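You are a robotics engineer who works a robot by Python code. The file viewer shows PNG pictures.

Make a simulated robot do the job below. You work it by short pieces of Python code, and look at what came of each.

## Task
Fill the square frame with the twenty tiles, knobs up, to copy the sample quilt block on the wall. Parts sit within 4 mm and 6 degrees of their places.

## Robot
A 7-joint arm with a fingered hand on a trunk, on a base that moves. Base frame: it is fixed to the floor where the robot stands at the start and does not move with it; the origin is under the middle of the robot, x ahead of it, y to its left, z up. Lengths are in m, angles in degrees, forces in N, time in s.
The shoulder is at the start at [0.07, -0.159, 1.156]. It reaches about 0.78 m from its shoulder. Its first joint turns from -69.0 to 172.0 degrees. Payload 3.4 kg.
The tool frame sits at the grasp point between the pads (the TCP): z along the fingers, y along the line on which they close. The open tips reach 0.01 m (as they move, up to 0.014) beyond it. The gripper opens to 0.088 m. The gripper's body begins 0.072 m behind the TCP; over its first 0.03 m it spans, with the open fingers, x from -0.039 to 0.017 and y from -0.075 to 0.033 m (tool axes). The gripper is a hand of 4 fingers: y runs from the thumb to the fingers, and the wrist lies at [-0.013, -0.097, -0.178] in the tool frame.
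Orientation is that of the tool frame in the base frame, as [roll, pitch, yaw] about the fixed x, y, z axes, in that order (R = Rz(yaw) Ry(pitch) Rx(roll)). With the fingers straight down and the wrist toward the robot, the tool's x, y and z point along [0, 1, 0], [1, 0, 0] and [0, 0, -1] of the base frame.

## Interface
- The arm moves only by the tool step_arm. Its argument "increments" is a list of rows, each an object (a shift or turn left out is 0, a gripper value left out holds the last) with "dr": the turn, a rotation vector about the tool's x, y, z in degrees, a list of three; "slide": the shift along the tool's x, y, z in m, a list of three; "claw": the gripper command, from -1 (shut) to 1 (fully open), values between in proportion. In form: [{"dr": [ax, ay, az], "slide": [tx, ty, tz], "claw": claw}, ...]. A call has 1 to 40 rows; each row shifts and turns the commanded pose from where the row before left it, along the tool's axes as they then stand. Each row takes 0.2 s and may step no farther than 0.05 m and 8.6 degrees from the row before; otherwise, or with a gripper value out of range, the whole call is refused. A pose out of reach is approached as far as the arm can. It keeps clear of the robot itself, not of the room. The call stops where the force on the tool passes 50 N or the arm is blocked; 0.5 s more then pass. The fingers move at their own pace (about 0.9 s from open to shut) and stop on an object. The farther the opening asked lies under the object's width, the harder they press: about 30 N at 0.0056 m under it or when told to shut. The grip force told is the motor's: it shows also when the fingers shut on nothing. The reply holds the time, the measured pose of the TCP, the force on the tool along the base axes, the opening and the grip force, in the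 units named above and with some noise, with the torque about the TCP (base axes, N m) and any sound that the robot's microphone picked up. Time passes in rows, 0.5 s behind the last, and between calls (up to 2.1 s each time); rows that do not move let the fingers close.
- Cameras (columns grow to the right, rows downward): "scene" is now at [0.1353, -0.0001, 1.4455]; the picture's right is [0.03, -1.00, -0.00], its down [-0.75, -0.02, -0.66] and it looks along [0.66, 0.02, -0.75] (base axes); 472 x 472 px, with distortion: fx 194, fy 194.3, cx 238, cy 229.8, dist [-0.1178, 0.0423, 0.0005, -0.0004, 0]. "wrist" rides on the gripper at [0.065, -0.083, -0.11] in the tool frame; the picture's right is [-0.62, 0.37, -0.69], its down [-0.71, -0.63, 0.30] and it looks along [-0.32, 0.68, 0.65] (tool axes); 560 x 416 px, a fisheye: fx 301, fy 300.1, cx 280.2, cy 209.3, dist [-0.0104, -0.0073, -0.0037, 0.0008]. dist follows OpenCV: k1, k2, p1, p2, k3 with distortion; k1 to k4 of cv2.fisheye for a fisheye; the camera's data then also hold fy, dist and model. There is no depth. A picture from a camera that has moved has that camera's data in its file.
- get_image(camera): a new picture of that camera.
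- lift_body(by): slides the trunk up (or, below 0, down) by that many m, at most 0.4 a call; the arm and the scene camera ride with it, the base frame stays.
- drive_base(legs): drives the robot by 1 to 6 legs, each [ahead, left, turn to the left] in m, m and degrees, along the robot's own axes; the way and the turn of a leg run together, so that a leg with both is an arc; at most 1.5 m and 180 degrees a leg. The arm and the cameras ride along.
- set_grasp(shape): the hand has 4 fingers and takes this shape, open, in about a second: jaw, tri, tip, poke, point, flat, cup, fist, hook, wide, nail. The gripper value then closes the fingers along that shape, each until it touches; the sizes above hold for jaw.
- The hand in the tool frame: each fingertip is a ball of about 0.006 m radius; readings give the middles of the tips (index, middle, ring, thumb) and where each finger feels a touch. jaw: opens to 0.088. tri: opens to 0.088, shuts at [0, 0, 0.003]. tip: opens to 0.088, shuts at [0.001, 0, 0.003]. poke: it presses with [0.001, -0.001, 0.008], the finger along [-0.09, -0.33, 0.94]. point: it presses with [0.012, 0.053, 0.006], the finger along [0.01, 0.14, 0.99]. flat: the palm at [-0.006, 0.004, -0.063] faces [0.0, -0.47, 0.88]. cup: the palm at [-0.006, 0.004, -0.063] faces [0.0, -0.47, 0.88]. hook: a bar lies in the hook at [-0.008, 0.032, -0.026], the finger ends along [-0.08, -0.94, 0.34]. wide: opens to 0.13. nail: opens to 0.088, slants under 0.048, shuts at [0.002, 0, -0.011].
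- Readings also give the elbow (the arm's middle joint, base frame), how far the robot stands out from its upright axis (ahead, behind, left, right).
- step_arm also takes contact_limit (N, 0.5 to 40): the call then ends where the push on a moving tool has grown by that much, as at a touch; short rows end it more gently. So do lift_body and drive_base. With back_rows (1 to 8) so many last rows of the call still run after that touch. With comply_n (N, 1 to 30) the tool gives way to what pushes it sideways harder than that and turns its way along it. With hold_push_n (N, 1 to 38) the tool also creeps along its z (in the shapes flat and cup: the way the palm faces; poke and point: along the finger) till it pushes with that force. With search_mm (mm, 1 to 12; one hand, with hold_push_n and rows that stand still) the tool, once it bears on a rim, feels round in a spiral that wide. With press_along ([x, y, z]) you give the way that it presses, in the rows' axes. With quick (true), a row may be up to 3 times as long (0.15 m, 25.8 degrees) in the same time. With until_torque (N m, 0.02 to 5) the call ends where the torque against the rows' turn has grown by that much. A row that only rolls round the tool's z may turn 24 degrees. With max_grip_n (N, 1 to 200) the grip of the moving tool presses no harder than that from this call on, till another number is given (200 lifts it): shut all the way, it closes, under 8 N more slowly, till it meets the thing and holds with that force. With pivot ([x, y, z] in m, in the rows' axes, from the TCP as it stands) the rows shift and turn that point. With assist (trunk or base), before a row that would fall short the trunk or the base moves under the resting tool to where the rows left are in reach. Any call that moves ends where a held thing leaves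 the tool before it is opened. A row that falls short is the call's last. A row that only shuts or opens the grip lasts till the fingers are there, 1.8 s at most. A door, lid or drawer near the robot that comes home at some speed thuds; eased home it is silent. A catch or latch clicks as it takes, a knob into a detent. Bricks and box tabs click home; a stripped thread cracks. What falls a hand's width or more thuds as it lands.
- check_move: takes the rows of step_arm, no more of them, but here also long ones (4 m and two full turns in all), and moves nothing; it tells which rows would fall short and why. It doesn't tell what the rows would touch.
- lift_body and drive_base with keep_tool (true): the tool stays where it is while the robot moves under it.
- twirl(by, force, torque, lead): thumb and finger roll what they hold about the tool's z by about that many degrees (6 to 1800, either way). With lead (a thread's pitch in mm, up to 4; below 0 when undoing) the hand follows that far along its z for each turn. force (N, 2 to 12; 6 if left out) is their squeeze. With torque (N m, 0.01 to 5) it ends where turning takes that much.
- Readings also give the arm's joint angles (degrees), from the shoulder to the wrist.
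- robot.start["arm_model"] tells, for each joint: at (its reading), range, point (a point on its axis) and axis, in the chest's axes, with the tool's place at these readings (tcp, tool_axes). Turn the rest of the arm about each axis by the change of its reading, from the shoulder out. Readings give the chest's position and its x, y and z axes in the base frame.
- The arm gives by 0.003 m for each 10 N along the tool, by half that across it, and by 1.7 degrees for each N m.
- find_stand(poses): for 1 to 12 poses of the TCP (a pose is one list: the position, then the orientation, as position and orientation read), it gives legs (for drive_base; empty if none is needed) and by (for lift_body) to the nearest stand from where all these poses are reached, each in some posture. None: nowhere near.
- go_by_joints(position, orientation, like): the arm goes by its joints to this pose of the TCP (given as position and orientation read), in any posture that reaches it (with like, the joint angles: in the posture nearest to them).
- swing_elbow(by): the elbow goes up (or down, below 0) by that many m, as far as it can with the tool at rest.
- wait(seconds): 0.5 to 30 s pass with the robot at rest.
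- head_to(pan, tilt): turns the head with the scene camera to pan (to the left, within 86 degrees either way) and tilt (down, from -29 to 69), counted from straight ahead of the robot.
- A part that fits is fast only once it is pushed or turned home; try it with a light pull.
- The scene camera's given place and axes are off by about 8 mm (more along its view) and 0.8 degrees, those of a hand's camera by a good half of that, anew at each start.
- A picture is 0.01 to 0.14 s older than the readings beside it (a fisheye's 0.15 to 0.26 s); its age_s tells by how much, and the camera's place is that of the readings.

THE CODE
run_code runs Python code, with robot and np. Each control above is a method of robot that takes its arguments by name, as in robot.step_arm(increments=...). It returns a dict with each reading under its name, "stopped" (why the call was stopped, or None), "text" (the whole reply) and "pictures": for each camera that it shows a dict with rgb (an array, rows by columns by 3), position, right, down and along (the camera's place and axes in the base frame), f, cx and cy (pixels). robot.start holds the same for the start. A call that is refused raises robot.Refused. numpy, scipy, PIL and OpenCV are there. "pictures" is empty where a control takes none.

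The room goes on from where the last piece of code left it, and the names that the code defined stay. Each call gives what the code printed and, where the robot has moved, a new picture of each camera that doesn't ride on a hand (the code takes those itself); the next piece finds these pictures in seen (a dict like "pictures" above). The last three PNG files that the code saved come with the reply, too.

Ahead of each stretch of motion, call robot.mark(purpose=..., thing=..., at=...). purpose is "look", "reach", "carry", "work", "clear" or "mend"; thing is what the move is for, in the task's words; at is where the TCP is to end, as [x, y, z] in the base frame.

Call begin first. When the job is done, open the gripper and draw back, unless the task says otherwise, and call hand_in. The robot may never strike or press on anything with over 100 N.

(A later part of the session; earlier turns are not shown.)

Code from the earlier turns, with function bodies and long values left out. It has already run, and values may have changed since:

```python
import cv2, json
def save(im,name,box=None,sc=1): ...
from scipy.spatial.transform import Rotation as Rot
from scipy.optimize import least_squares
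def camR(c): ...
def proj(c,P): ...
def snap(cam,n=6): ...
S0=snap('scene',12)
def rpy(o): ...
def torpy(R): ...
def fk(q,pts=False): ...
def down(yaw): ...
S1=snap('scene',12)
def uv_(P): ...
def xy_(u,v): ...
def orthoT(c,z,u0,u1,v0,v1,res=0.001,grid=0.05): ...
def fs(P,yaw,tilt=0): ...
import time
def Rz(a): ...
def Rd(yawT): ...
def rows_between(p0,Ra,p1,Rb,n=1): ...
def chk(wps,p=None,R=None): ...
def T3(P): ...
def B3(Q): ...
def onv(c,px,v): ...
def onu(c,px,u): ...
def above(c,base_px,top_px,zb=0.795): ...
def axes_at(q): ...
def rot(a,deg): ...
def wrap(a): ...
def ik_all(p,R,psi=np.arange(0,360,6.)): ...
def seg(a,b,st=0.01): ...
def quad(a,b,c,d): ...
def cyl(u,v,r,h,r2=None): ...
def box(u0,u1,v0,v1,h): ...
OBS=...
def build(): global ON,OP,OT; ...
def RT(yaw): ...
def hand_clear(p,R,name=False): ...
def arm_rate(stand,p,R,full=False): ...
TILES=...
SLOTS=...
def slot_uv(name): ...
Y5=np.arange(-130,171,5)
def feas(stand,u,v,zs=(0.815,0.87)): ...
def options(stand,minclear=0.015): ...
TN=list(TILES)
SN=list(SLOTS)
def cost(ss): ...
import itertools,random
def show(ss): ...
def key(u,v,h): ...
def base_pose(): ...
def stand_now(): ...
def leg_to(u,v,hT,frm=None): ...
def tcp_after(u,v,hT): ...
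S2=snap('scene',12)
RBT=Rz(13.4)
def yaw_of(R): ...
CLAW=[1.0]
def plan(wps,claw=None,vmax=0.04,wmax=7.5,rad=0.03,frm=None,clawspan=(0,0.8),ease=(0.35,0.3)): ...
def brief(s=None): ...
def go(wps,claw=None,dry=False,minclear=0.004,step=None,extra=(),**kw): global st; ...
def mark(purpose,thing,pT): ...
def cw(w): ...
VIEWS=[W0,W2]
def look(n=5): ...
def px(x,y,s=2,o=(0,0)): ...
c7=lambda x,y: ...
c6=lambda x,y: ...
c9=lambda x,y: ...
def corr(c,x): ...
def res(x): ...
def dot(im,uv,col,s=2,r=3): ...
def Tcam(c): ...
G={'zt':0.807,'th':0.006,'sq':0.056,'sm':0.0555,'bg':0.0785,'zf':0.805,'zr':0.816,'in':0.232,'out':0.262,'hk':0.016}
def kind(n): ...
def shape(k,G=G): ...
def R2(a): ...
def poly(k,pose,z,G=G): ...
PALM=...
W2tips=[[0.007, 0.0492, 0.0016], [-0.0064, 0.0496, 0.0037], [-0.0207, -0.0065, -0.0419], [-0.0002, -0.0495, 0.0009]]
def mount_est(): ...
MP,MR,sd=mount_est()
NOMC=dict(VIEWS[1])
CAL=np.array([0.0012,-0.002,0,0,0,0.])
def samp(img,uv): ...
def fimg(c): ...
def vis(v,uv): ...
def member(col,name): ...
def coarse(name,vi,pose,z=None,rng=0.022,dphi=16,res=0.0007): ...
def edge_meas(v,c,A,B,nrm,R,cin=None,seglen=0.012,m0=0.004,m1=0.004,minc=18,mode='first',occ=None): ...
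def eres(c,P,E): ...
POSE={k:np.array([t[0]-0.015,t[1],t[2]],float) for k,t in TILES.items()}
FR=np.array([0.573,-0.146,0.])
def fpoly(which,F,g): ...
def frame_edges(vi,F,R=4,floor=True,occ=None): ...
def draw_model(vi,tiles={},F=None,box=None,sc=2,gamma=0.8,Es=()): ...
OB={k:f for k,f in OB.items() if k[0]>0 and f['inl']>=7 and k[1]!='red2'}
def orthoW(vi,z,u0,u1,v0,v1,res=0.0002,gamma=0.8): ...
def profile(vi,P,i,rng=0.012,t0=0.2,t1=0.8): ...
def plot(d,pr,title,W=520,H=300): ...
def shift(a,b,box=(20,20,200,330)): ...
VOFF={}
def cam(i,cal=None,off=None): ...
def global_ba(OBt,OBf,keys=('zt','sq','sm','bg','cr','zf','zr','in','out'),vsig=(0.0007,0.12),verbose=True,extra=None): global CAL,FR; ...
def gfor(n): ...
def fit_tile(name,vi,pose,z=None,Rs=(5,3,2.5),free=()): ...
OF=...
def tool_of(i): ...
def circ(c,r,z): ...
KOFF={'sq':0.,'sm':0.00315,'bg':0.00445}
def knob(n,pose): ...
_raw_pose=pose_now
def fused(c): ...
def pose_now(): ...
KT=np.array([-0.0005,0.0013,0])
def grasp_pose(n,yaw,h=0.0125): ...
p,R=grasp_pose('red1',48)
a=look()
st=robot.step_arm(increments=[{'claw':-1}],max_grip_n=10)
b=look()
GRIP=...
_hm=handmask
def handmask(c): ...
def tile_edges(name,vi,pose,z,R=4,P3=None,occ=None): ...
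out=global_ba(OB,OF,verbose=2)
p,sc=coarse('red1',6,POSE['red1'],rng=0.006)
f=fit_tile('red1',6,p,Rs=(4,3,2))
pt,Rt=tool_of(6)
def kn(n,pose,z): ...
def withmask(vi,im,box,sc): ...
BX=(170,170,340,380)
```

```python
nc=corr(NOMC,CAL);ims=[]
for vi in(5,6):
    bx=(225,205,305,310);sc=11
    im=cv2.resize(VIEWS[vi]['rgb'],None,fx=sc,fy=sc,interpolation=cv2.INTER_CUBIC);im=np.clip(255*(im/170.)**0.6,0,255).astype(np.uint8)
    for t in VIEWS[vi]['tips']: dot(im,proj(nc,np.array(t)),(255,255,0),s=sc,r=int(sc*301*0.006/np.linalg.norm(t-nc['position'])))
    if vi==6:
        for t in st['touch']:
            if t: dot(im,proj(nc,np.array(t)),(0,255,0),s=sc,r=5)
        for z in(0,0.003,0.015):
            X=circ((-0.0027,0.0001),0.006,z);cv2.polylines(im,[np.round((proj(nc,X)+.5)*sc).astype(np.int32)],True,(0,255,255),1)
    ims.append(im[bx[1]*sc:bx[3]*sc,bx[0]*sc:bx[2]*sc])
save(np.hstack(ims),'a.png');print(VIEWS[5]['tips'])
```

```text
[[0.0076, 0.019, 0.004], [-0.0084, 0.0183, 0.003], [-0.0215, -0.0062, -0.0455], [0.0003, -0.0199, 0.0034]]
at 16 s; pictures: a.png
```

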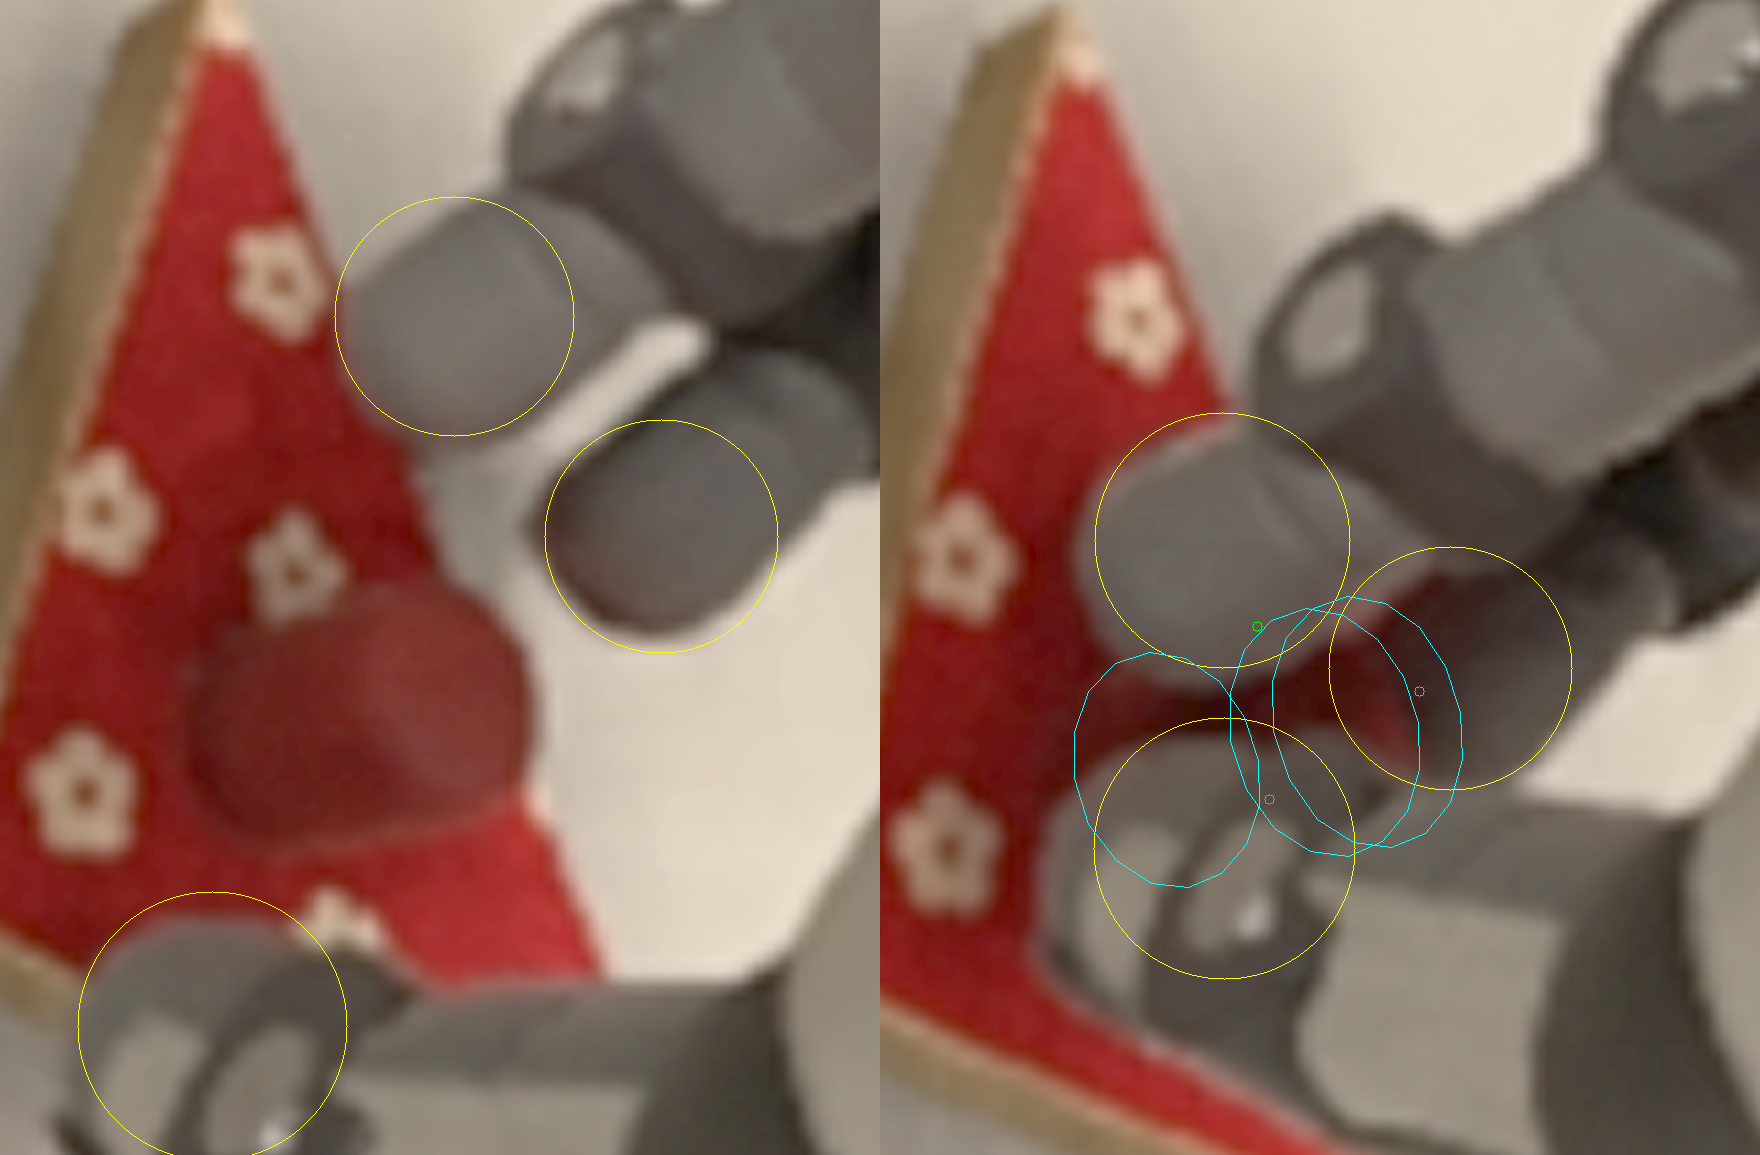

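```python
p,R=pose_now()
mark('mend','red tile',p-[0,0,0.007])
rows=[{'claw':cw(0.018)}]+[{'slide':[-0.0004,0,0.0015]} for i in range(4)]+[{'slide':[0,0,0.001]} for i in range(5)]
st=robot.step_arm(increments=rows,contact_limit=2.0);CLAW[0]=cw(0.018);brief();print(st['fingertips'])
a=look()
f=fit_tile('black1',7,POSE['black1'],Rs=(5,3,2.5));OB[7,'black1']=f
f=fit_tile('red1',7,[0.6141,0.0772,-160.27],Rs=(5,3,2.5));print(f['pose'],f['n'],f['inl'],f['sides'])
out=global_ba(OB,OF,verbose=2);print(tool_of(7)[0],fused(a)[0])
save(withmask(7,draw_model(7,{},None,BX,5,0.6),BX,5),'a.png')
```

```text
t 18.7 p [0.6139 0.0768 0.8192] yaw 47.90 z [ 0.001  0.001 -1.   ] F [0.2, -0.7, -0.7] w 0.0181 g 0.1 q [124.4, -9.8, -2.8, 132.1, -42.4, 48.2, 0.6] STOP stopped in row 7: the force on the tool changed by as much as was asked; the commanded pose now lies on the row's line, as far along as the tool got
    {"joints allow a turn about the tool's z of": [50.0, -90.0], 'stopped in row 7': "the force on the tool changed by as much as was asked; the commanded pose now lies on the row's line, as far along as the tool got"}
[[0.0076, 0.0148, 0.0043], [-0.0068, 0.0151, 0.0021], [-0.0208, -0.0061, -0.0469], [-0.0002, -0.0165, 0.0017]]
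[   0.615     0.0778 -158.6521] 10 3 2
rms 0.18317726442494975 550 CAL [ 1.2989 -0.9027 -1.1706] [ 0.3193 -0.1152 -0.2568] sd [0.4746 0.493  2.15  ] [0.1449 0.1295 0.1145]
FR [ 0.5719 -0.1463 -0.0345] {'zt': (0.8123, 0.0021), 'sq': (0.0533, 0.0004), 'sm': (0.0525, 0.0003), 'bg': (0.0754, 0.0005), 'cr': (0.0034, 0.0005), 'zf': (0.8172, 0.0021), 'zr': (0.8253, 0.0021), 'in': (0.2276, 0.0009), 'out': (0.2589, 0.001)}
  view 1 [-0.   0.2  0.6] [ 0.11 -0.02 -0.04]
  view 2 [-0.1  0.6 -0.3] [0.06 0.   0.08]
  view 3 [ 0.1 -0.8  0.5] [-0.08 -0.1  -0.08]
  view 4 [ 0.  -1.  -0.1] [-0.05  0.03 -0.2 ]
  view 5 [0.3 0.4 0.8] [-0.02 -0.09  0.31]
  view 6 [-0.1  0.  -0.4] [-0.01  0.04 -0.05]
  view 7 [-0.   0.7 -1. ] [ 0.    0.05 -0.  ]
[0.6138 0.0779 0.8186] [0.6139 0.077  0.8195]
at 19 s; pictures: scene, a.png
```

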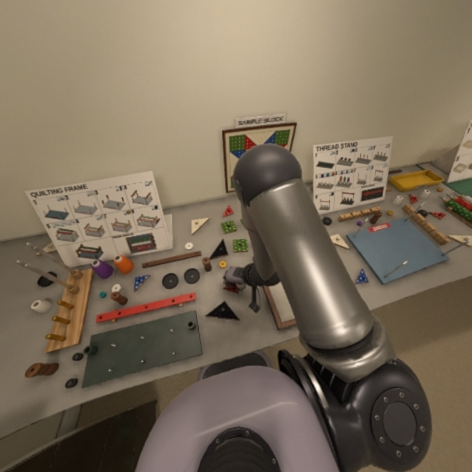

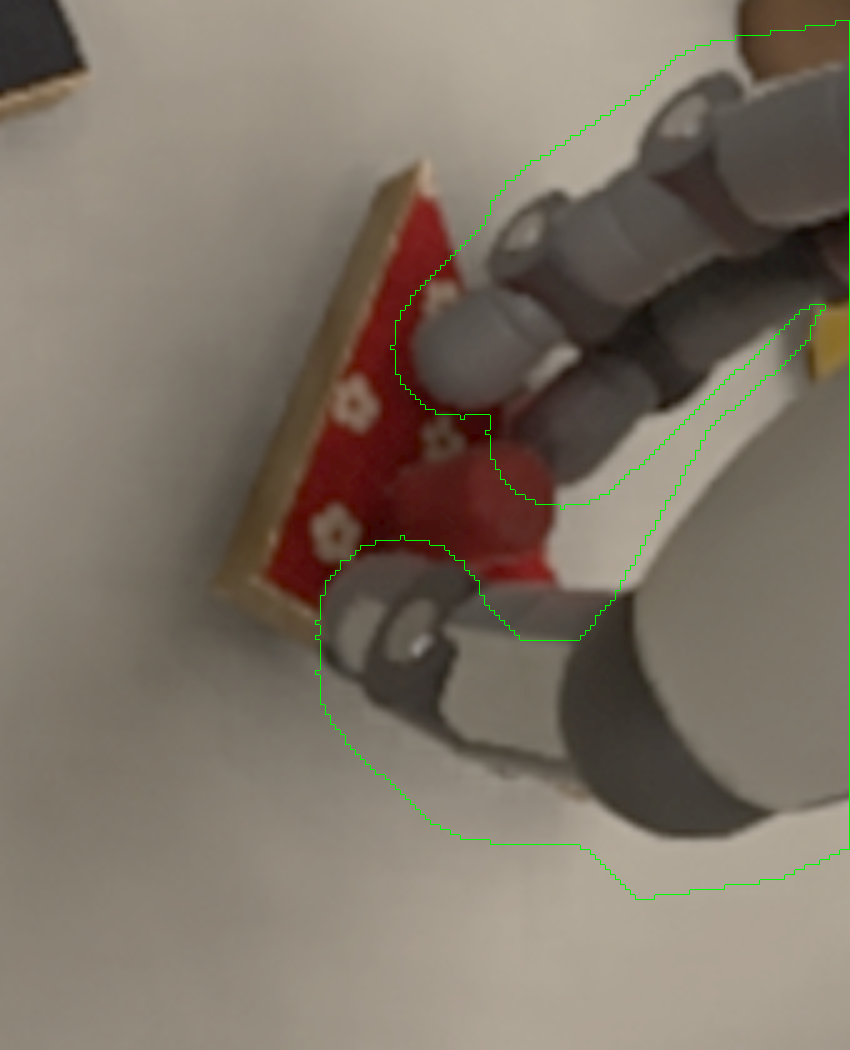

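```python
mark('reach','red tile',pose_now()[0])
st=robot.step_arm(increments=[{'claw':-1}],max_grip_n=10);CLAW[0]=-1;brief();print(st['fingertips'])
b=look();b['touch']=st.get('touch')
def knob_from_touch(T):
    T=np.array([t for t in T if t is not None])
    s=least_squares(lambda c:np.linalg.norm(T[:,:2]-c,axis=1)-0.006,T[:,:2].mean(0));return s.x,T[:,2].mean(),np.abs(s.fun).max()
print(knob_from_touch(st['touch']))
OB[8,'black1']=fit_tile('black1',8,POSE['black1'],Rs=(5,3,2.5))
EXTRA=lambda cal,g:[(g['zt']-0.8085)/0.0005*0.4]
out=global_ba(OB,OF,verbose=2,extra=EXTRA);POSE.update(out)
p,sc=coarse('red1',8,POSE['red1'],rng=0.006);f=fit_tile('red1',8,p,Rs=(4,3,2));print(p,sc,f['pose'],f['n'],f['inl'],f['sides'],f['mad'],POSE['red1'])
pt,Rt=tool_of(8);print('knob in tool',Rt.T@(np.r_[knob('red1',f['pose']),G['zt']]-pt))
save(withmask(8,draw_model(8,{'a':poly('sm',f['pose'],G['zt']),**kn('red1',f['pose'],G['zt'])},None,BX,5,0.6,f['E']),BX,5),'a.png')
```

```text
t 19.9 p [0.614  0.0769 0.8188] yaw 47.90 z [ 0.001  0.001 -1.   ] F [-0.6, -0.6, 0.0] w 0.0061 g 7.4 q [124.3, -9.9, -2.8, 132.0, -42.4, 48.1, 0.6]  
    {'mean force': [0.09, 0.29, 0.95], 'touch': [[0.0034, 0.0025, 0.0027], [-0.0057, 0.006, 0.004], None, [0.0006, -0.0044, 0.0027]], "joints allow a turn about the tool's z of": [50.0, -90.0]}
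[[0.0069, 0.0046, 0.0018], [-0.0078, 0.0093, 0.0038], [-0.0209, -0.0059, -0.0488], [0.0016, -0.0093, 0.0022]]
(array([-0.0024,  0.0009]), np.float64(0.0031333333333333335), np.float64(8.335611830946697e-05))
rms 0.17987207571054212 595 CAL [ 1.2691 -0.8498  2.5384] [ 0.2658 -0.1027 -0.1593] sd [0.4608 0.475  0.8417] [0.1413 0.1278 0.1044]
FR [ 0.5748 -0.1466 -0.1537] {'zt': (0.8087, 0.0005), 'sq': (0.0536, 0.0003), 'sm': (0.0529, 0.0002), 'bg': (0.0761, 0.0003), 'cr': (0.003, 0.0004), 'zf': (0.8136, 0.0007), 'zr': (0.8217, 0.0007), 'in': (0.2288, 0.0005), 'out': (0.2602, 0.0006)}
  view 1 [-0.   0.3  0.7] [ 0.12 -0.03 -0.04]
  view 2 [-0.   0.6 -0.2] [ 0.06 -0.01  0.08]
  view 3 [ 0.2 -0.8  0.5] [-0.09 -0.12 -0.09]
  view 4 [ 0.1 -1.1  0.1] [-0.06  0.03 -0.19]
  view 5 [0.3 0.3 0.8] [-0.03 -0.09  0.31]
  view 6 [-0.1 -0.1 -0.4] [-0.02  0.03 -0.04]
  view 7 [ 0.   0.5 -1.1] [-0.01  0.05 -0.  ]
  view 8 [-0.3  0.6 -0.7] [ 0.01  0.06 -0.01]
[   0.618     0.0762 -167.0346] 0.33424863 [   0.6179    0.0767 -166.8998] 13 13 3 0.18732303031772288 [   0.6199    0.0809 -161.0346]
knob in tool [-0.0022 -0.0007  0.0098]
at 20 s; pictures: scene, a.png
```

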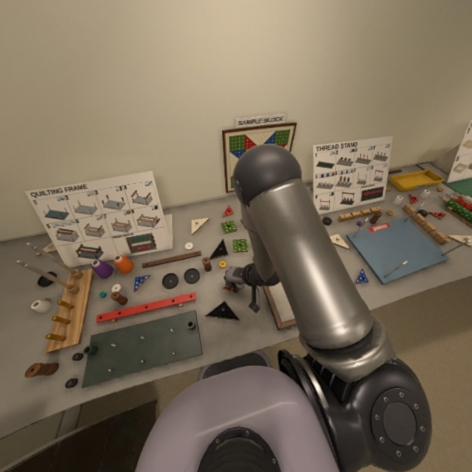

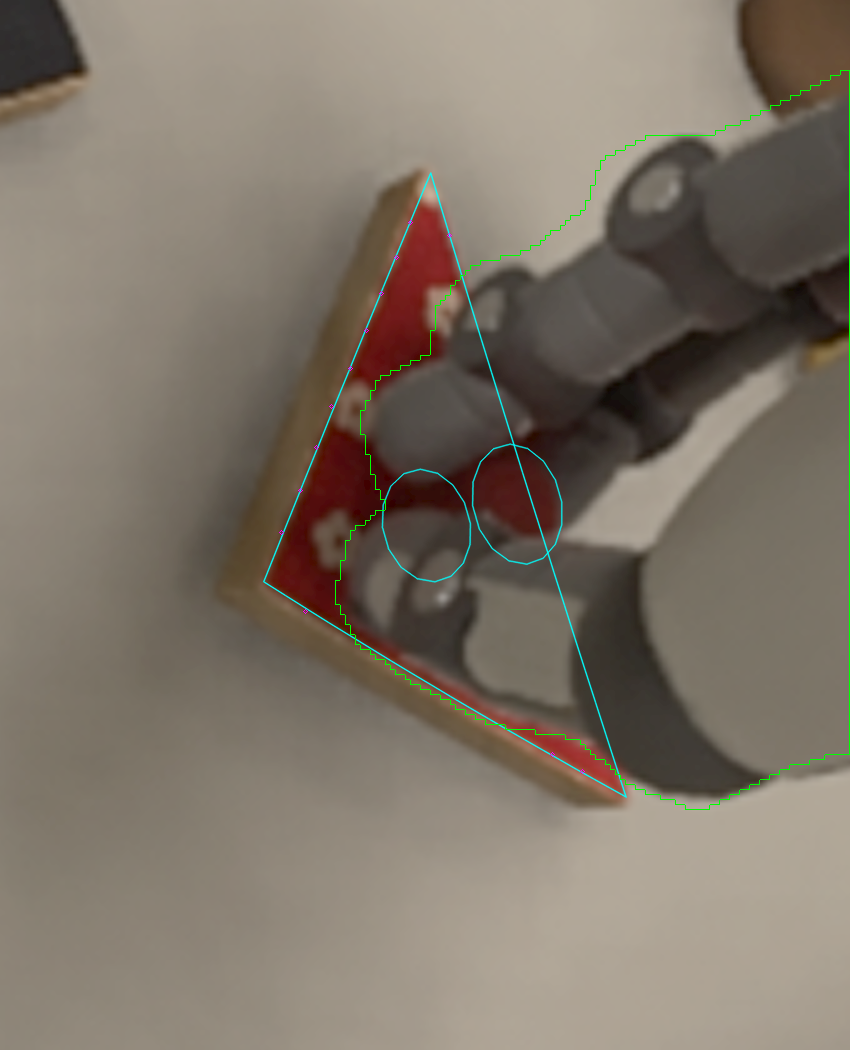

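```python
from scipy.special import erf
data=[]
obs=dict(OB);obs[8,'red1']=f
for (vi,n),ob in obs.items():
    if n.startswith('cream'): continue
    P=poly(kind(n),ob['pose'],G['zt']);c=cam(vi)
    if np.linalg.norm(P.mean(0)-c['position'])>0.28: continue
    for i in range(len(P)):
        A,B=P[i],P[(i+1)%len(P)];e=(B-A)/np.linalg.norm(B-A);nr=np.array([e[1],-e[0],0]);M=(A+B)/2;k=((c['position']-M)@nr)/(c['position'][2]-M[2])
        d=np.arange(-0.002,0.004+max(k,0)*0.008,0.0001);X=A+np.linspace(.15,.85,100)[:,None,None]*(B-A)+d[:,None]*nr;uv=proj(c,X);ok=vis(VIEWS[vi],uv).all(1)
        if ok.sum()<40 or k<0.1: continue
        pr=np.median(samp(fimg(VIEWS[vi]),uv[ok]),0);ppm=np.linalg.norm(uv[50,10]-uv[50,0]);dm=d*1000
        def model(x,ret=False):
            S=[0.5+0.5*erf((dm-t)/(x[3]/ppm*1.414)) for t in x[:3]]
            Bm=np.c_[1-S[0],S[1]-S[2],S[2],S[2]*(dm-x[2])]
            wood=np.array([1.,0.76,0.5])*x[4];y=pr-np.outer(S[0]-S[1],wood);co=np.linalg.lstsq(Bm,y,rcond=None)[0]
            return np.r_[(Bm@co-y).ravel(),(x[4]-WOODV)*0.3]
        ctr=samp(fimg(VIEWS[vi]),proj(c,M+nr*(0.004+k*0.008))[None])[0];WOODV=1.5*ctr[0]
        s=least_squares(model,[0,0.8,0.8+8*k,0.8,WOODV]);data.append((k,ppm,*s.x[:3]))
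        print(vi,n,i,'k %.2f ppm %.2f'%(k,ppm),s.x.round(2),'rms %.1f'%np.sqrt(np.mean(s.fun**2)))
D=np.array(data);print(np.polyfit(D[:,0],D[:,4],1),np.median(D[:,3]),np.median(D[:,2]))
```

```text
3 red1 0 k 0.53 ppm 1.24 [ -0.89  -0.24   3.8    0.92 194.8 ] rms 1.5
4 black1 2 k 0.18 ppm 1.93 [ 0.46  0.85  3.1   0.29 52.36] rms 4.2
4 red1 0 k 0.27 ppm 1.58 [ -1.2    1.31  -0.6    1.05 153.91] rms 0.6
4 red1 2 k 0.42 ppm 1.56 [-1.39  1.56  1.61  1.09 48.58] rms 1.6
5 red1 2 k 0.53 ppm 1.71 [-0.51  2.83  2.91  1.24 42.19] rms 1.8
5 black1 2 k 0.21 ppm 2.25 [ -0.34   0.3    1.82   0.85 137.54] rms 1.2
6 black1 2 k 0.21 ppm 2.25 [  0.33   1.03   2.5    0.81 133.18] rms 1.4
7 black1 2 k 0.23 ppm 2.33 [ -0.39   0.45   2.     0.81 118.66] rms 1.3
8 black1 2 k 0.22 ppm 2.34 [  1.61   1.65  -0.01  -0.64 140.62] rms 4.7
8 red1 2 k 0.53 ppm 1.76 [ 0.08  1.03  4.76  1.02 65.52] rms 1.2
[6.0315 0.1802] 1.0288197909370178 -0.36393606309286786
at 20 s; pictures: none, as the robot has not moved
```

```python
rows=[]
for vi,n in [(5,'black1'),(8,'black1'),(5,'red1'),(8,'red1')]:
    P=poly(kind(n),obs[vi,n]['pose'],G['zt']);row=[]
    for i in range(3):
        try:
            d,pr,k,s_=profile(vi,P,i,0.008,0.1,0.9);row.append(plot(d,np.nan_to_num(pr)*1.5,'%s slope %.2f px/mm %.2f'%(n,k,s_)))
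        except Exception as e: row.append(np.zeros((300,520,3),np.uint8))
    rows.append(np.hstack(row))
save(np.vstack(rows),'a.png')
save(draw_model(8,{},None,(30,60,210,260),6,0.6),'b.png')
```

```text
at 20 s; pictures: a.png, b.png
```

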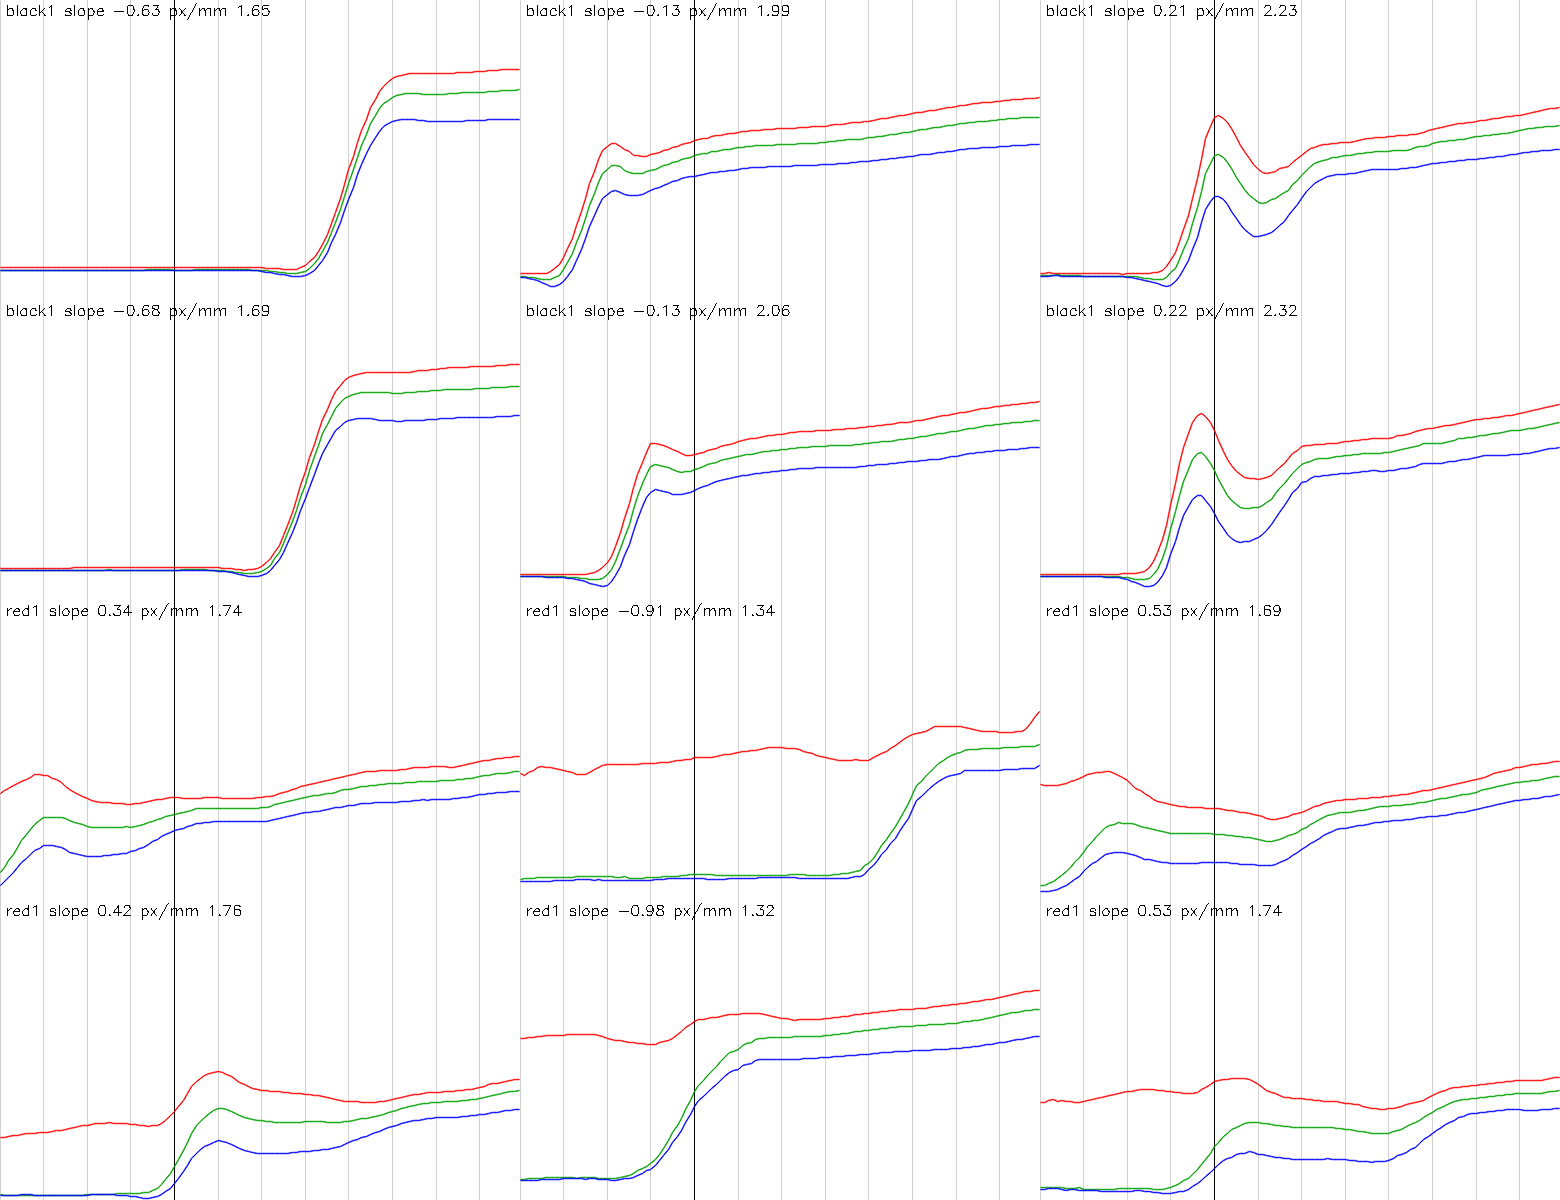

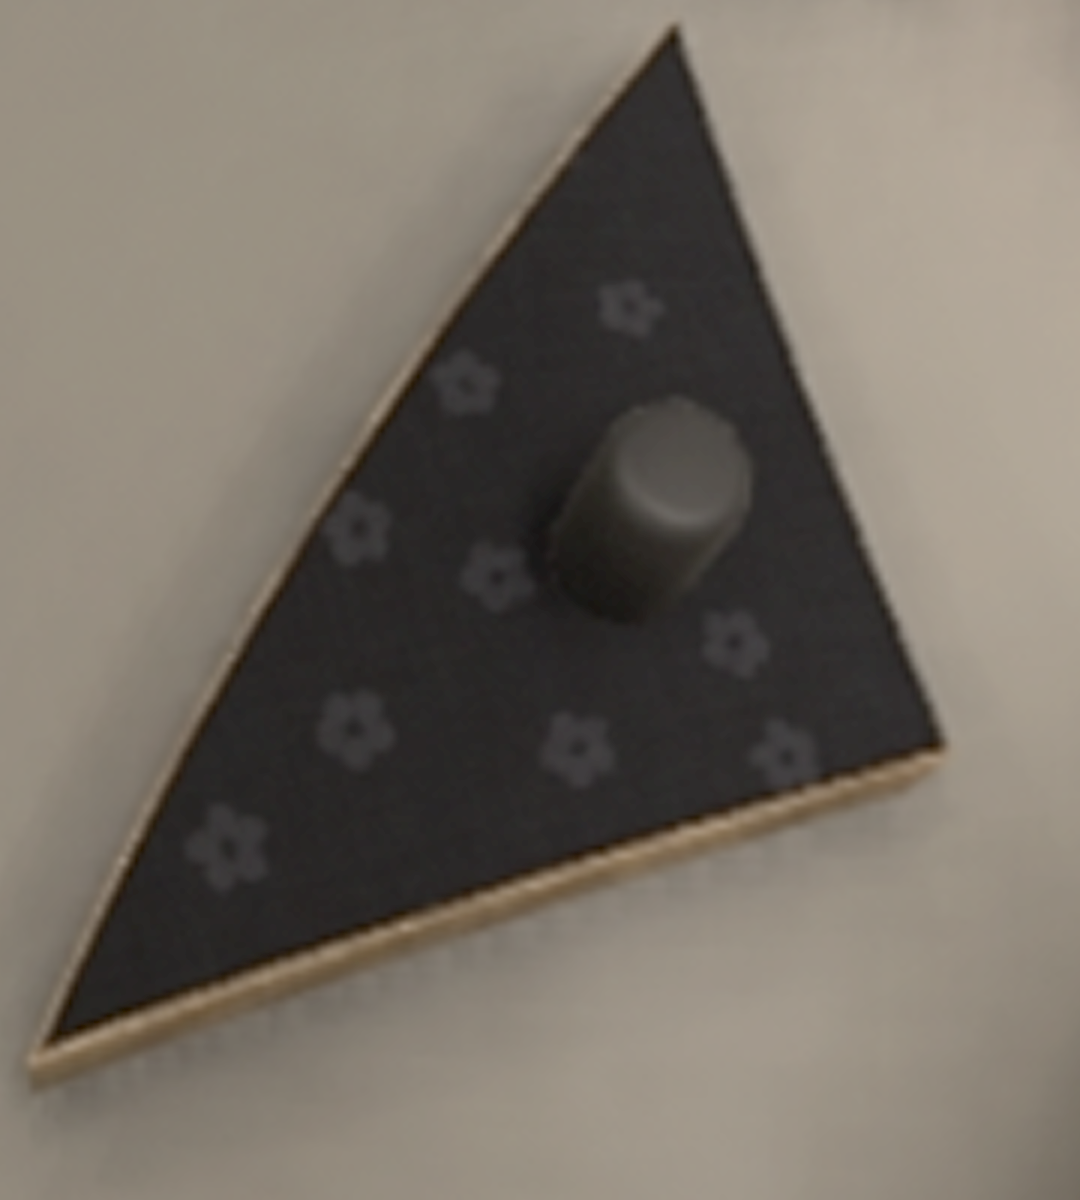

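```python
def refit_all(R=3):
    global OF
    for (i,n) in list(OB):
        z=G['zf']+G['dth'] if '@' in n else G['zt']
        f=fit_tile(n,i,POSE[n],z,Rs=(R,))
        if f: OB[i,n]=f
refit_all()
# calibrate the scene views against the hand camera's map
def scene_ortho(c,u0,u1,v0,v1,res=0.0005,z=None): return orthoT(c,G['zt'] if z is None else z,u0,u1,v0,v1,res,0.05)
save(np.hstack([scene_ortho(c,0.85,1.1,0.68,0.95,0.0005) for c in(S0,S1,S2)]),'a.png')
S3=snap('scene',12)
save(np.hstack([scene_ortho(S0,0.45,1.1,-1.15,-0.65,0.0008),scene_ortho(S3,0.45,1.1,-1.15,-0.65,0.0008),orthoW(1,G['zt'],0.45,1.1,-1.15,-0.65,0.0008)]),'b.png')
for n,vi in [('yellow1',1),('green4',1),('blue1',1),('red2',2),('green2',2),('green3',1),('blue4',4)]:
    p,sc=coarse(n,vi,POSE[n],rng=0.015);f=fit_tile(n,vi,p,Rs=(3,2.5));print(n,p,sc,f and (f['pose'],f['n'],f['inl']));POSE[n]=p
for k in POSE: print(k,POSE[k],np.round(POSE[k][:2]-TILES[k][:2],3))
```

```text
yellow1 [  0.9715  -0.1745 -52.3359] 0.8865681 (array([  0.9714,  -0.1743, -51.384 ]), 17, 12)
green4 [ 0.9709 -0.2657 35.4046] 0.7652556 (array([ 0.9732, -0.2655, 33.0281]), 12, 9)
blue1 [ 0.8794 -0.2236 45.1691] 0.8226583 (array([ 0.8788, -0.2228, 45.6818]), 10, 6)
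red2 [   0.9639    0.0155 -127.    ] 0.7088477 (array([   0.9646,    0.0149, -126.7668]), 9, 5)
green2 [0.8775 0.0331 1.5398] 0.7954129 (array([0.8793, 0.0349, 4.1905]), 12, 10)
green3 [ 0.8801 -0.0585 18.4621] 0.43168187 (array([ 0.8808, -0.057 , 17.2403]), 10, 8)
blue4 [ 0.7211  0.3996 42.7506] 0.5926706 (array([ 0.7216,  0.3982, 40.5543]), 10, 7)
black1 [  0.545    0.1335 -21.0228] [-0.011  0.   ]
black2 [   0.7722    0.094  -133.1716] [-0.01  -0.001]
yellow1 [  0.9715  -0.1745 -52.3359] [-0.027  0.002]
yellow2 [ 0.92  -0.828 30.   ] [-0.015  0.   ]
cream1 [ 0.9271  0.1591 39.7986] [-0.018 -0.004]
cream2 [  0.6889  -0.377  -41.6196] [-0.023  0.003]
cream3 [0.97 0.82 0.  ] [-0.015  0.   ]
cream4 [  0.541  -0.942 157.   ] [-0.015  0.   ]
red1 [   0.6199    0.0809 -161.0346] [-0.013 -0.   ]
red2 [   0.9639    0.0155 -127.    ] [-0.016 -0.002]
red3 [   0.809   -0.942 -125.   ] [-0.015  0.   ]
red4 [  0.687  -0.972 153.   ] [-0.015  0.   ]
blue1 [ 0.8794 -0.2236 45.1691] [-0.02  0.  ]
blue2 [  0.7603  -0.2977 138.1687] [-0.013 -0.001]
blue3 [   0.5166   -0.3788 -146.3795] [-0.014  0.002]
blue4 [ 0.7211  0.3996 42.7506] [-0.014 -0.003]
green1 [  0.7761   0.0126 -11.0041] [-0.014 -0.001]
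green2 [0.8775 0.0331 1.5398] [-0.016 -0.003]
green3 [ 0.8801 -0.0585 18.4621] [-0.014 -0.005]
green4 [ 0.9709 -0.2657 35.4046] [-0.019  0.   ]
at 20 s; pictures: a.png, b.png
```

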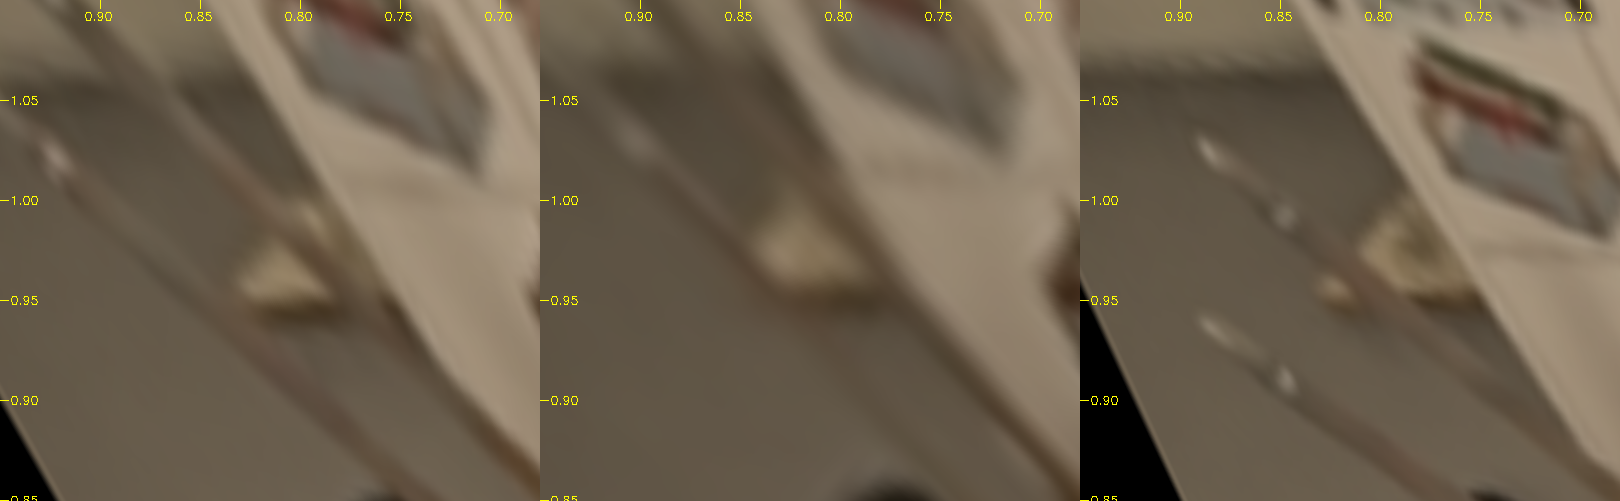

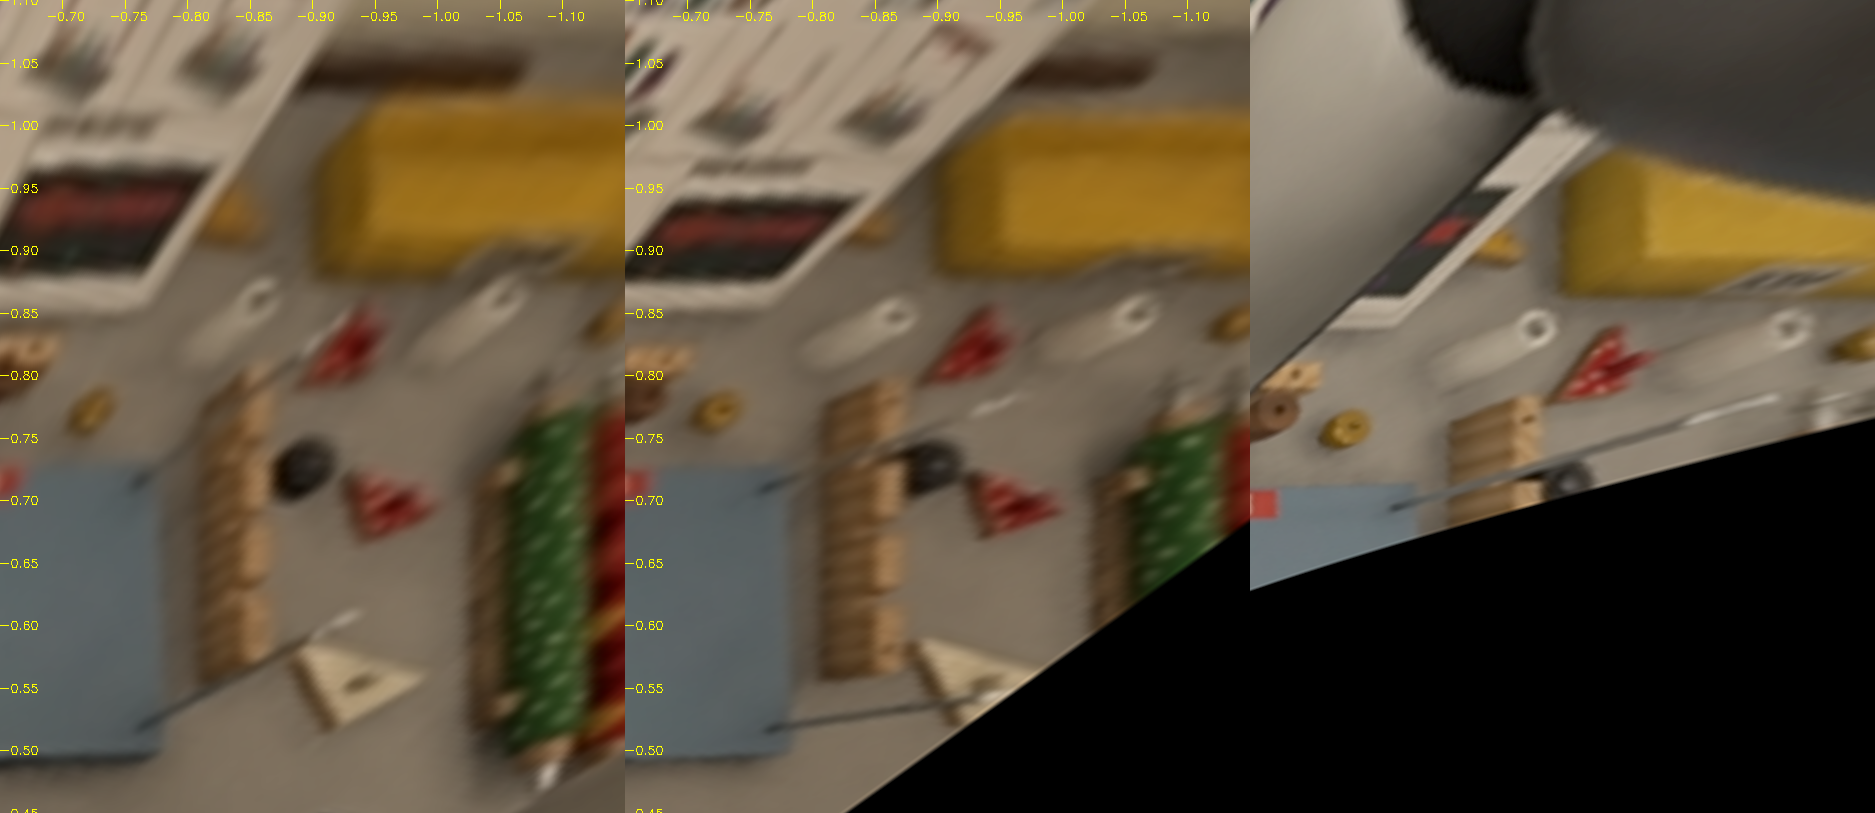

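```python
POSE.update({'cream3':np.array([0.958,0.775,0.]),'yellow2':np.array([0.92,-0.81,135.]),'red3':np.array([0.80,-0.922,-128.]),'red4':np.array([0.683,-0.947,160.]),'cream4':np.array([0.54,-0.925,163.])})
ZT=0.801
def mkobs():
    global OBS
    OBS={'boardL':quad((0.83,0.27,ZT),(0.83,0.695,ZT),(0.985,0.695,1.068),(0.985,0.27,1.068)),
'boardR':quad((0.835,-0.348,ZT),(0.835,-0.772,ZT),(0.98,-0.772,1.068),(0.98,-0.348,1.068)),
'wall':np.vstack([quad((1.055,-1.3,ZT),(1.055,1.05,ZT),(1.055,1.05,1.3),(1.055,-1.3,1.3)),quad((1.045,-0.3,0.83),(1.045,0,0.83),(1.045,0,1.17),(1.045,-0.3,1.17))]),
'rodsL':np.vstack([seg((0.735,0.632,ZT),(0.735,0.632,1.035)),seg((0.793,0.632,ZT),(0.793,0.632,1.035))]),
'rodsR':np.vstack([seg((u,v,ZT),(u,v,0.94)) for u in(0.495,0.69) for v in(-0.456,-0.755)]),
'teal':cyl(0.788,-0.088,0.027,0.085,0.014),'orange':cyl(0.788,0.46,0.027,0.085,0.014),'purple':cyl(0.789,0.54,0.027,0.085,0.014),
'spools':np.vstack([cyl(0.712,0.152,0.014,0.065),cyl(0.657,0.457,0.014,0.065),cyl(0.73,-0.6,0.014,0.065),cyl(0.51,0.63,0.014,0.065),cyl(0.805,-0.81,0.018,0.048),cyl(0.805,-0.998,0.018,0.048),cyl(0.70,0.72,0.018,0.048)]),
'low':np.vstack([box(0.775,0.795,-0.68,-0.445,0.035),box(0.545,0.775,-0.83,-0.805,0.035),box(0.87,0.97,-1.2,-0.895,0.03),box(0.49,0.76,-1.2,-1.03,0.045),box(0.61,0.64,0.21,0.55,0.02),box(0.77,0.795,0.17,0.40,0.012),box(0.56,0.82,0.58,0.68,0.02),
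   cyl(0.785,-0.167,0.02,0.018),cyl(0.783,-0.392,0.02,0.018),cyl(0.71,-0.885,0.02,0.018),cyl(0.53,0.24,0.012,0.04),cyl(0.59,0.632,0.008,0.075),cyl(0.64,0.632,0.008,0.075),cyl(0.69,0.632,0.008,0.075)])}
    build()
mkobs()
ZG=0.8195
FC=FR[:2].copy()
TILES={k:(*knob(k,p),p[2]) for k,p in POSE.items()};TILES['red1']=(0.614,0.077,-166.9)
HC={k:np.array([hand_clear(np.array([t[0],t[1],ZG]),RT(y)) for y in Y5]) for k,t in TILES.items()}
HC['red1']=np.where(np.abs(Y5-47.5)<3,1,-1.)
_f=feas
def feas(stand,u,v,zs=(0.82,0.865)): return _f(stand,u,v,zs)
ST=[(u,v,h,1.156) for u in(0.25,0.29,0.33,0.37) for v in np.arange(-0.55,0.36,0.05).round(2) for h in(0,15,30) if not(h>20 and u>0.35)]
OPT={s:options(s) for s in ST}
CM={}
for s in ST:
    M=np.full((20,20),1000.)
    for (k,sl),b in OPT[s].items(): M[TN.index(k),SN.index(sl)]=abs(b[0])**2/200+(25 if b[2]-b[1]<20 else 0)
    M[TN.index('cream3'),:]=1000
    for sl in SN[12:16]:
        d=float(wrap(slot_uv(sl)[1]));ok=feas(s,*(FC+0.056*slot_uv(sl)[0]))&(np.abs(Y5-(25+d))<12)
        if ok.any(): M[TN.index('cream3'),SN.index(sl)]=d*d/200
    CM[s]=M
def shared(a,b):
    A=np.array(SLOTS[a][1],float);B=np.array(SLOTS[b][1],float)
    for i in range(len(A)):
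        for t in(0.25,0.75):
            p=A[i]+t*(A[(i+1)%len(A)]-A[i])
            for j in range(len(B)):
                q,r=B[j],B[(j+1)%len(B)]
                if abs(np.linalg.norm(p-q)+np.linalg.norm(p-r)-np.linalg.norm(q-r))<1e-9: return True
    return False
ADJ=[[j for j in range(20) if j!=i and shared(SN[i],SN[j])] for i in range(20)]
def enclosed(phs):
    n=0;seen=[False]*20
    for i in range(20):
        if seen[i]: continue
        stck=[i];seen[i]=True;op=False
        while stck:
            a=stck.pop()
            for b in ADJ[a]:
                if phs[b]>phs[i]: op=True
                elif phs[b]==phs[i] and not seen[b]: seen[b]=True;stck.append(b)
        n+=not op
    return n
GR=[[i for i in range(20) if TN[i][:-1]==c] for c in('green','red','blue','cream','yellow','black')]
GS=[[i for i in range(20) if SLOTS[SN[i]][0]==c] for c in('green','red','blue','cream','yellow','black')]
ir,ic=TN.index('red1'),TN.index('cream3');s1=key(0.25,0.15,0)
def total(ss,sl,ph):
    if ph[ir]!=0 or ph[ic]==0: return 1e5
    phs=[0]*20
    for i in range(20): phs[sl[i]]=ph[i]
    dr=sum(np.hypot(a[0]-b[0],a[1]-b[1])*60+abs(a[2]-b[2])*0.2 for a,b in zip(ss,ss[1:]))
    k=ph[ic];a,b=ss[k-1],ss[k];dr+=60*(np.hypot(a[0]-0.33,a[1]-0.38)+np.hypot(b[0]-0.33,b[1]-0.38)-np.hypot(a[0]-b[0],a[1]-b[1]))
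    return sum(CM[ss[ph[i]]][i,sl[i]] for i in range(20))+70*enclosed(phs)+dr
def anneal(n,its=40000):
    ss=[s1]+random.sample(ST,n-1);sl=[0]*20
    for g,s_ in zip(GR,GS):
        for a,b in zip(g,random.sample(s_,len(s_))): sl[a]=b
    ph=[random.randrange(1,n) for i in range(20)];ph[ir]=0;c=total(ss,sl,ph);best=(c,ss,sl,ph)
    for it in range(its):
        T=300*(1-it/its)**3+2;s2,l2,p2=list(ss),list(sl),list(ph);r=random.random()
        if r<0.15:
            j=random.randrange(1,n);s2[j]=random.choice(ST)
            for i in range(20):
                if CM[s2[p2[i]]][i,l2[i]]>=1000: p2[i]=int(np.argmin([CM[s][i,l2[i]] for s in s2]))
        elif r<0.55:
            a,b=random.sample(random.choice(GR),2);l2[a],l2[b]=l2[b],l2[a]
            for i in(a,b):
                o=[k for k in range(n) if CM[s2[k]][i,l2[i]]<1000]
                if o and i!=ir: p2[i]=random.choice(o)
        else: p2[random.randrange(20)]=random.randrange(n)
        c2=total(s2,l2,p2)
        if c2<c or random.random()<np.exp((c-c2)/T):
            ss,sl,ph,c=s2,l2,p2,c2
            if c<best[0]: best=(c,ss,sl,ph)
    return best
def showplan(b):
    c,ss,sl,ph=b;phs=[0]*20
    for i in range(20): phs[sl[i]]=ph[i]
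    print('cost',round(c),'enclosed',enclosed(phs))
    for k,s in enumerate(ss):
        print('  ',tuple(map(float,s[:3])),[(TN[i],SN[sl[i]].split('_')[1],tuple(int(x) for x in OPT[s].get((TN[i],SN[sl[i]]),()))) for i in range(20) if ph[i]==k])
t0=time.time()
for n in(3,4):
    rs=sorted([anneal(n) for i in range(8)],key=lambda b:b[0])
    for b in rs[:2]: showplan(b)
print(time.time()-t0)
```

```text
cost 1434 enclosed 1
   (0.25, 0.15, 0.0) [('black1', 'R', (111, -105, -90)), ('cream1', 'R', (50, 0, 20)), ('red1', 'R', ()), ('blue1', 'L', (-90, -15, 15)), ('blue2', 'R', (-3, -100, 50)), ('blue3', 'T', (11, -105, 15)), ('green2', 'BR', (-1, 5, 65)), ('green3', 'TR', (-18, -80, 40))]
   (0.33, -0.45, 30.0) [('yellow2', 'T', (45, 0, 60)), ('cream2', 'L', (-48, 150, 165)), ('cream4', 'T', (17, -75, 150)), ('red3', 'B', (82, 15, 50)), ('red4', 'T', (-25, -35, 165)), ('green4', 'TL', (54, -40, -20))]
   (0.33, 0.3, 30.0) [('black2', 'L', (43, -75, 105)), ('yellow1', 'B', (52, -60, -35)), ('cream3', 'B', ()), ('red2', 'L', (-8, -10, 60)), ('blue4', 'B', (2, -45, 115)), ('green1', 'BL', (11, -30, 155))]
cost 1499 enclosed 2
   (0.25, 0.15, 0.0) [('black1', 'R', (111, -105, -90)), ('black2', 'L', (43, -5, 90)), ('cream1', 'R', (50, 0, 20)), ('red1', 'R', ()), ('blue1', 'L', (-90, -15, 15)), ('blue3', 'T', (11, -105, 15)), ('green1', 'TR', (11, -105, 120))]
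   (0.37, 0.25, 15.0) [('yellow1', 'B', (52, -65, -35)), ('cream3', 'B', ()), ('red2', 'B', (81, -75, 70)), ('blue2', 'R', (-3, -65, 45)), ('blue4', 'B', (2, 5, 115)), ('green2', 'BL', (-1, 35, 135)), ('green3', 'TL', (-18, 70, 150)), ('green4', 'BR', (-35, -50, -20))]
   (0.33, -0.55, 30.0) [('yellow2', 'T', (45, 5, 80)), ('cream2', 'L', (-48, 150, 160)), ('cream4', 'T', (17, -10, 125)), ('red3', 'L', (-7, 130, 135)), ('red4', 'T', (-25, 135, 155))]
cost 1375 enclosed 1
   (0.25, 0.15, 0.0) [('cream1', 'R', (50, 0, 20)), ('red1', 'R', ()), ('blue2', 'R', (-3, -100, 50)), ('blue3', 'T', (11, -105, 15)), ('green1', 'BL', (11, 95, 120)), ('green2', 'BR', (-1, 5, 65)), ('green3', 'TR', (-18, -80, 40))]
   (0.25, -0.1, 30.0) [('black1', 'R', (111, 10, 55)), ('cream2', 'L', (-48, -25, -5)), ('blue1', 'L', (-90, 15, 35)), ('green4', 'TL', (-35, -40, -20))]
   (0.29, -0.45, 30.0) [('yellow2', 'T', (45, 0, 40)), ('cream4', 'T', (17, -75, 150)), ('red3', 'B', (82, -10, 40)), ('red4', 'T', (-25, -30, 165))]
   (0.33, 0.3, 30.0) [('black2', 'L', (43, -75, 105)), ('yellow1', 'B', (52, -60, -35)), ('cream3', 'B', ()), ('red2', 'L', (-8, -10, 60)), ('blue4', 'B', (2, -45, 115))]
cost 1419 enclosed 2
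   (0.25, 0.15, 0.0) [('cream1', 'R', (50, 0, 20)), ('red1', 'R', ()), ('blue2', 'R', (-3, -100, 50)), ('green2', 'TR', (-1, -75, 65))]
   (0.33, 0.25, 15.0) [('yellow1', 'B', (52, -60, -35)), ('cream3', 'B', ()), ('red2', 'L', (-8, 45, 65)), ('blue3', 'T', (11, -90, 15)), ('blue4', 'B', (2, 10, 115)), ('green1', 'BL', (11, 30, 120)), ('green3', 'BR', (-18, -70, 95))]
   (0.25, -0.2, 30.0) [('black1', 'R', (111, 30, 55)), ('black2', 'L', (43, 65, 105)), ('cream2', 'L', (-48, 25, 165)), ('blue1', 'L', (-90, 15, 75)), ('green4', 'TL', (-35, -40, -20))]
   (0.25, -0.45, 30.0) [('yellow2', 'T', (45, 0, 20)), ('cream4', 'T', (17, -75, 145)), ('red3', 'B', (82, -10, 25)), ('red4', 'T', (-25, -20, 30))]
69.41602301597595
at 20 s; pictures: none, as the robot has not moved
```

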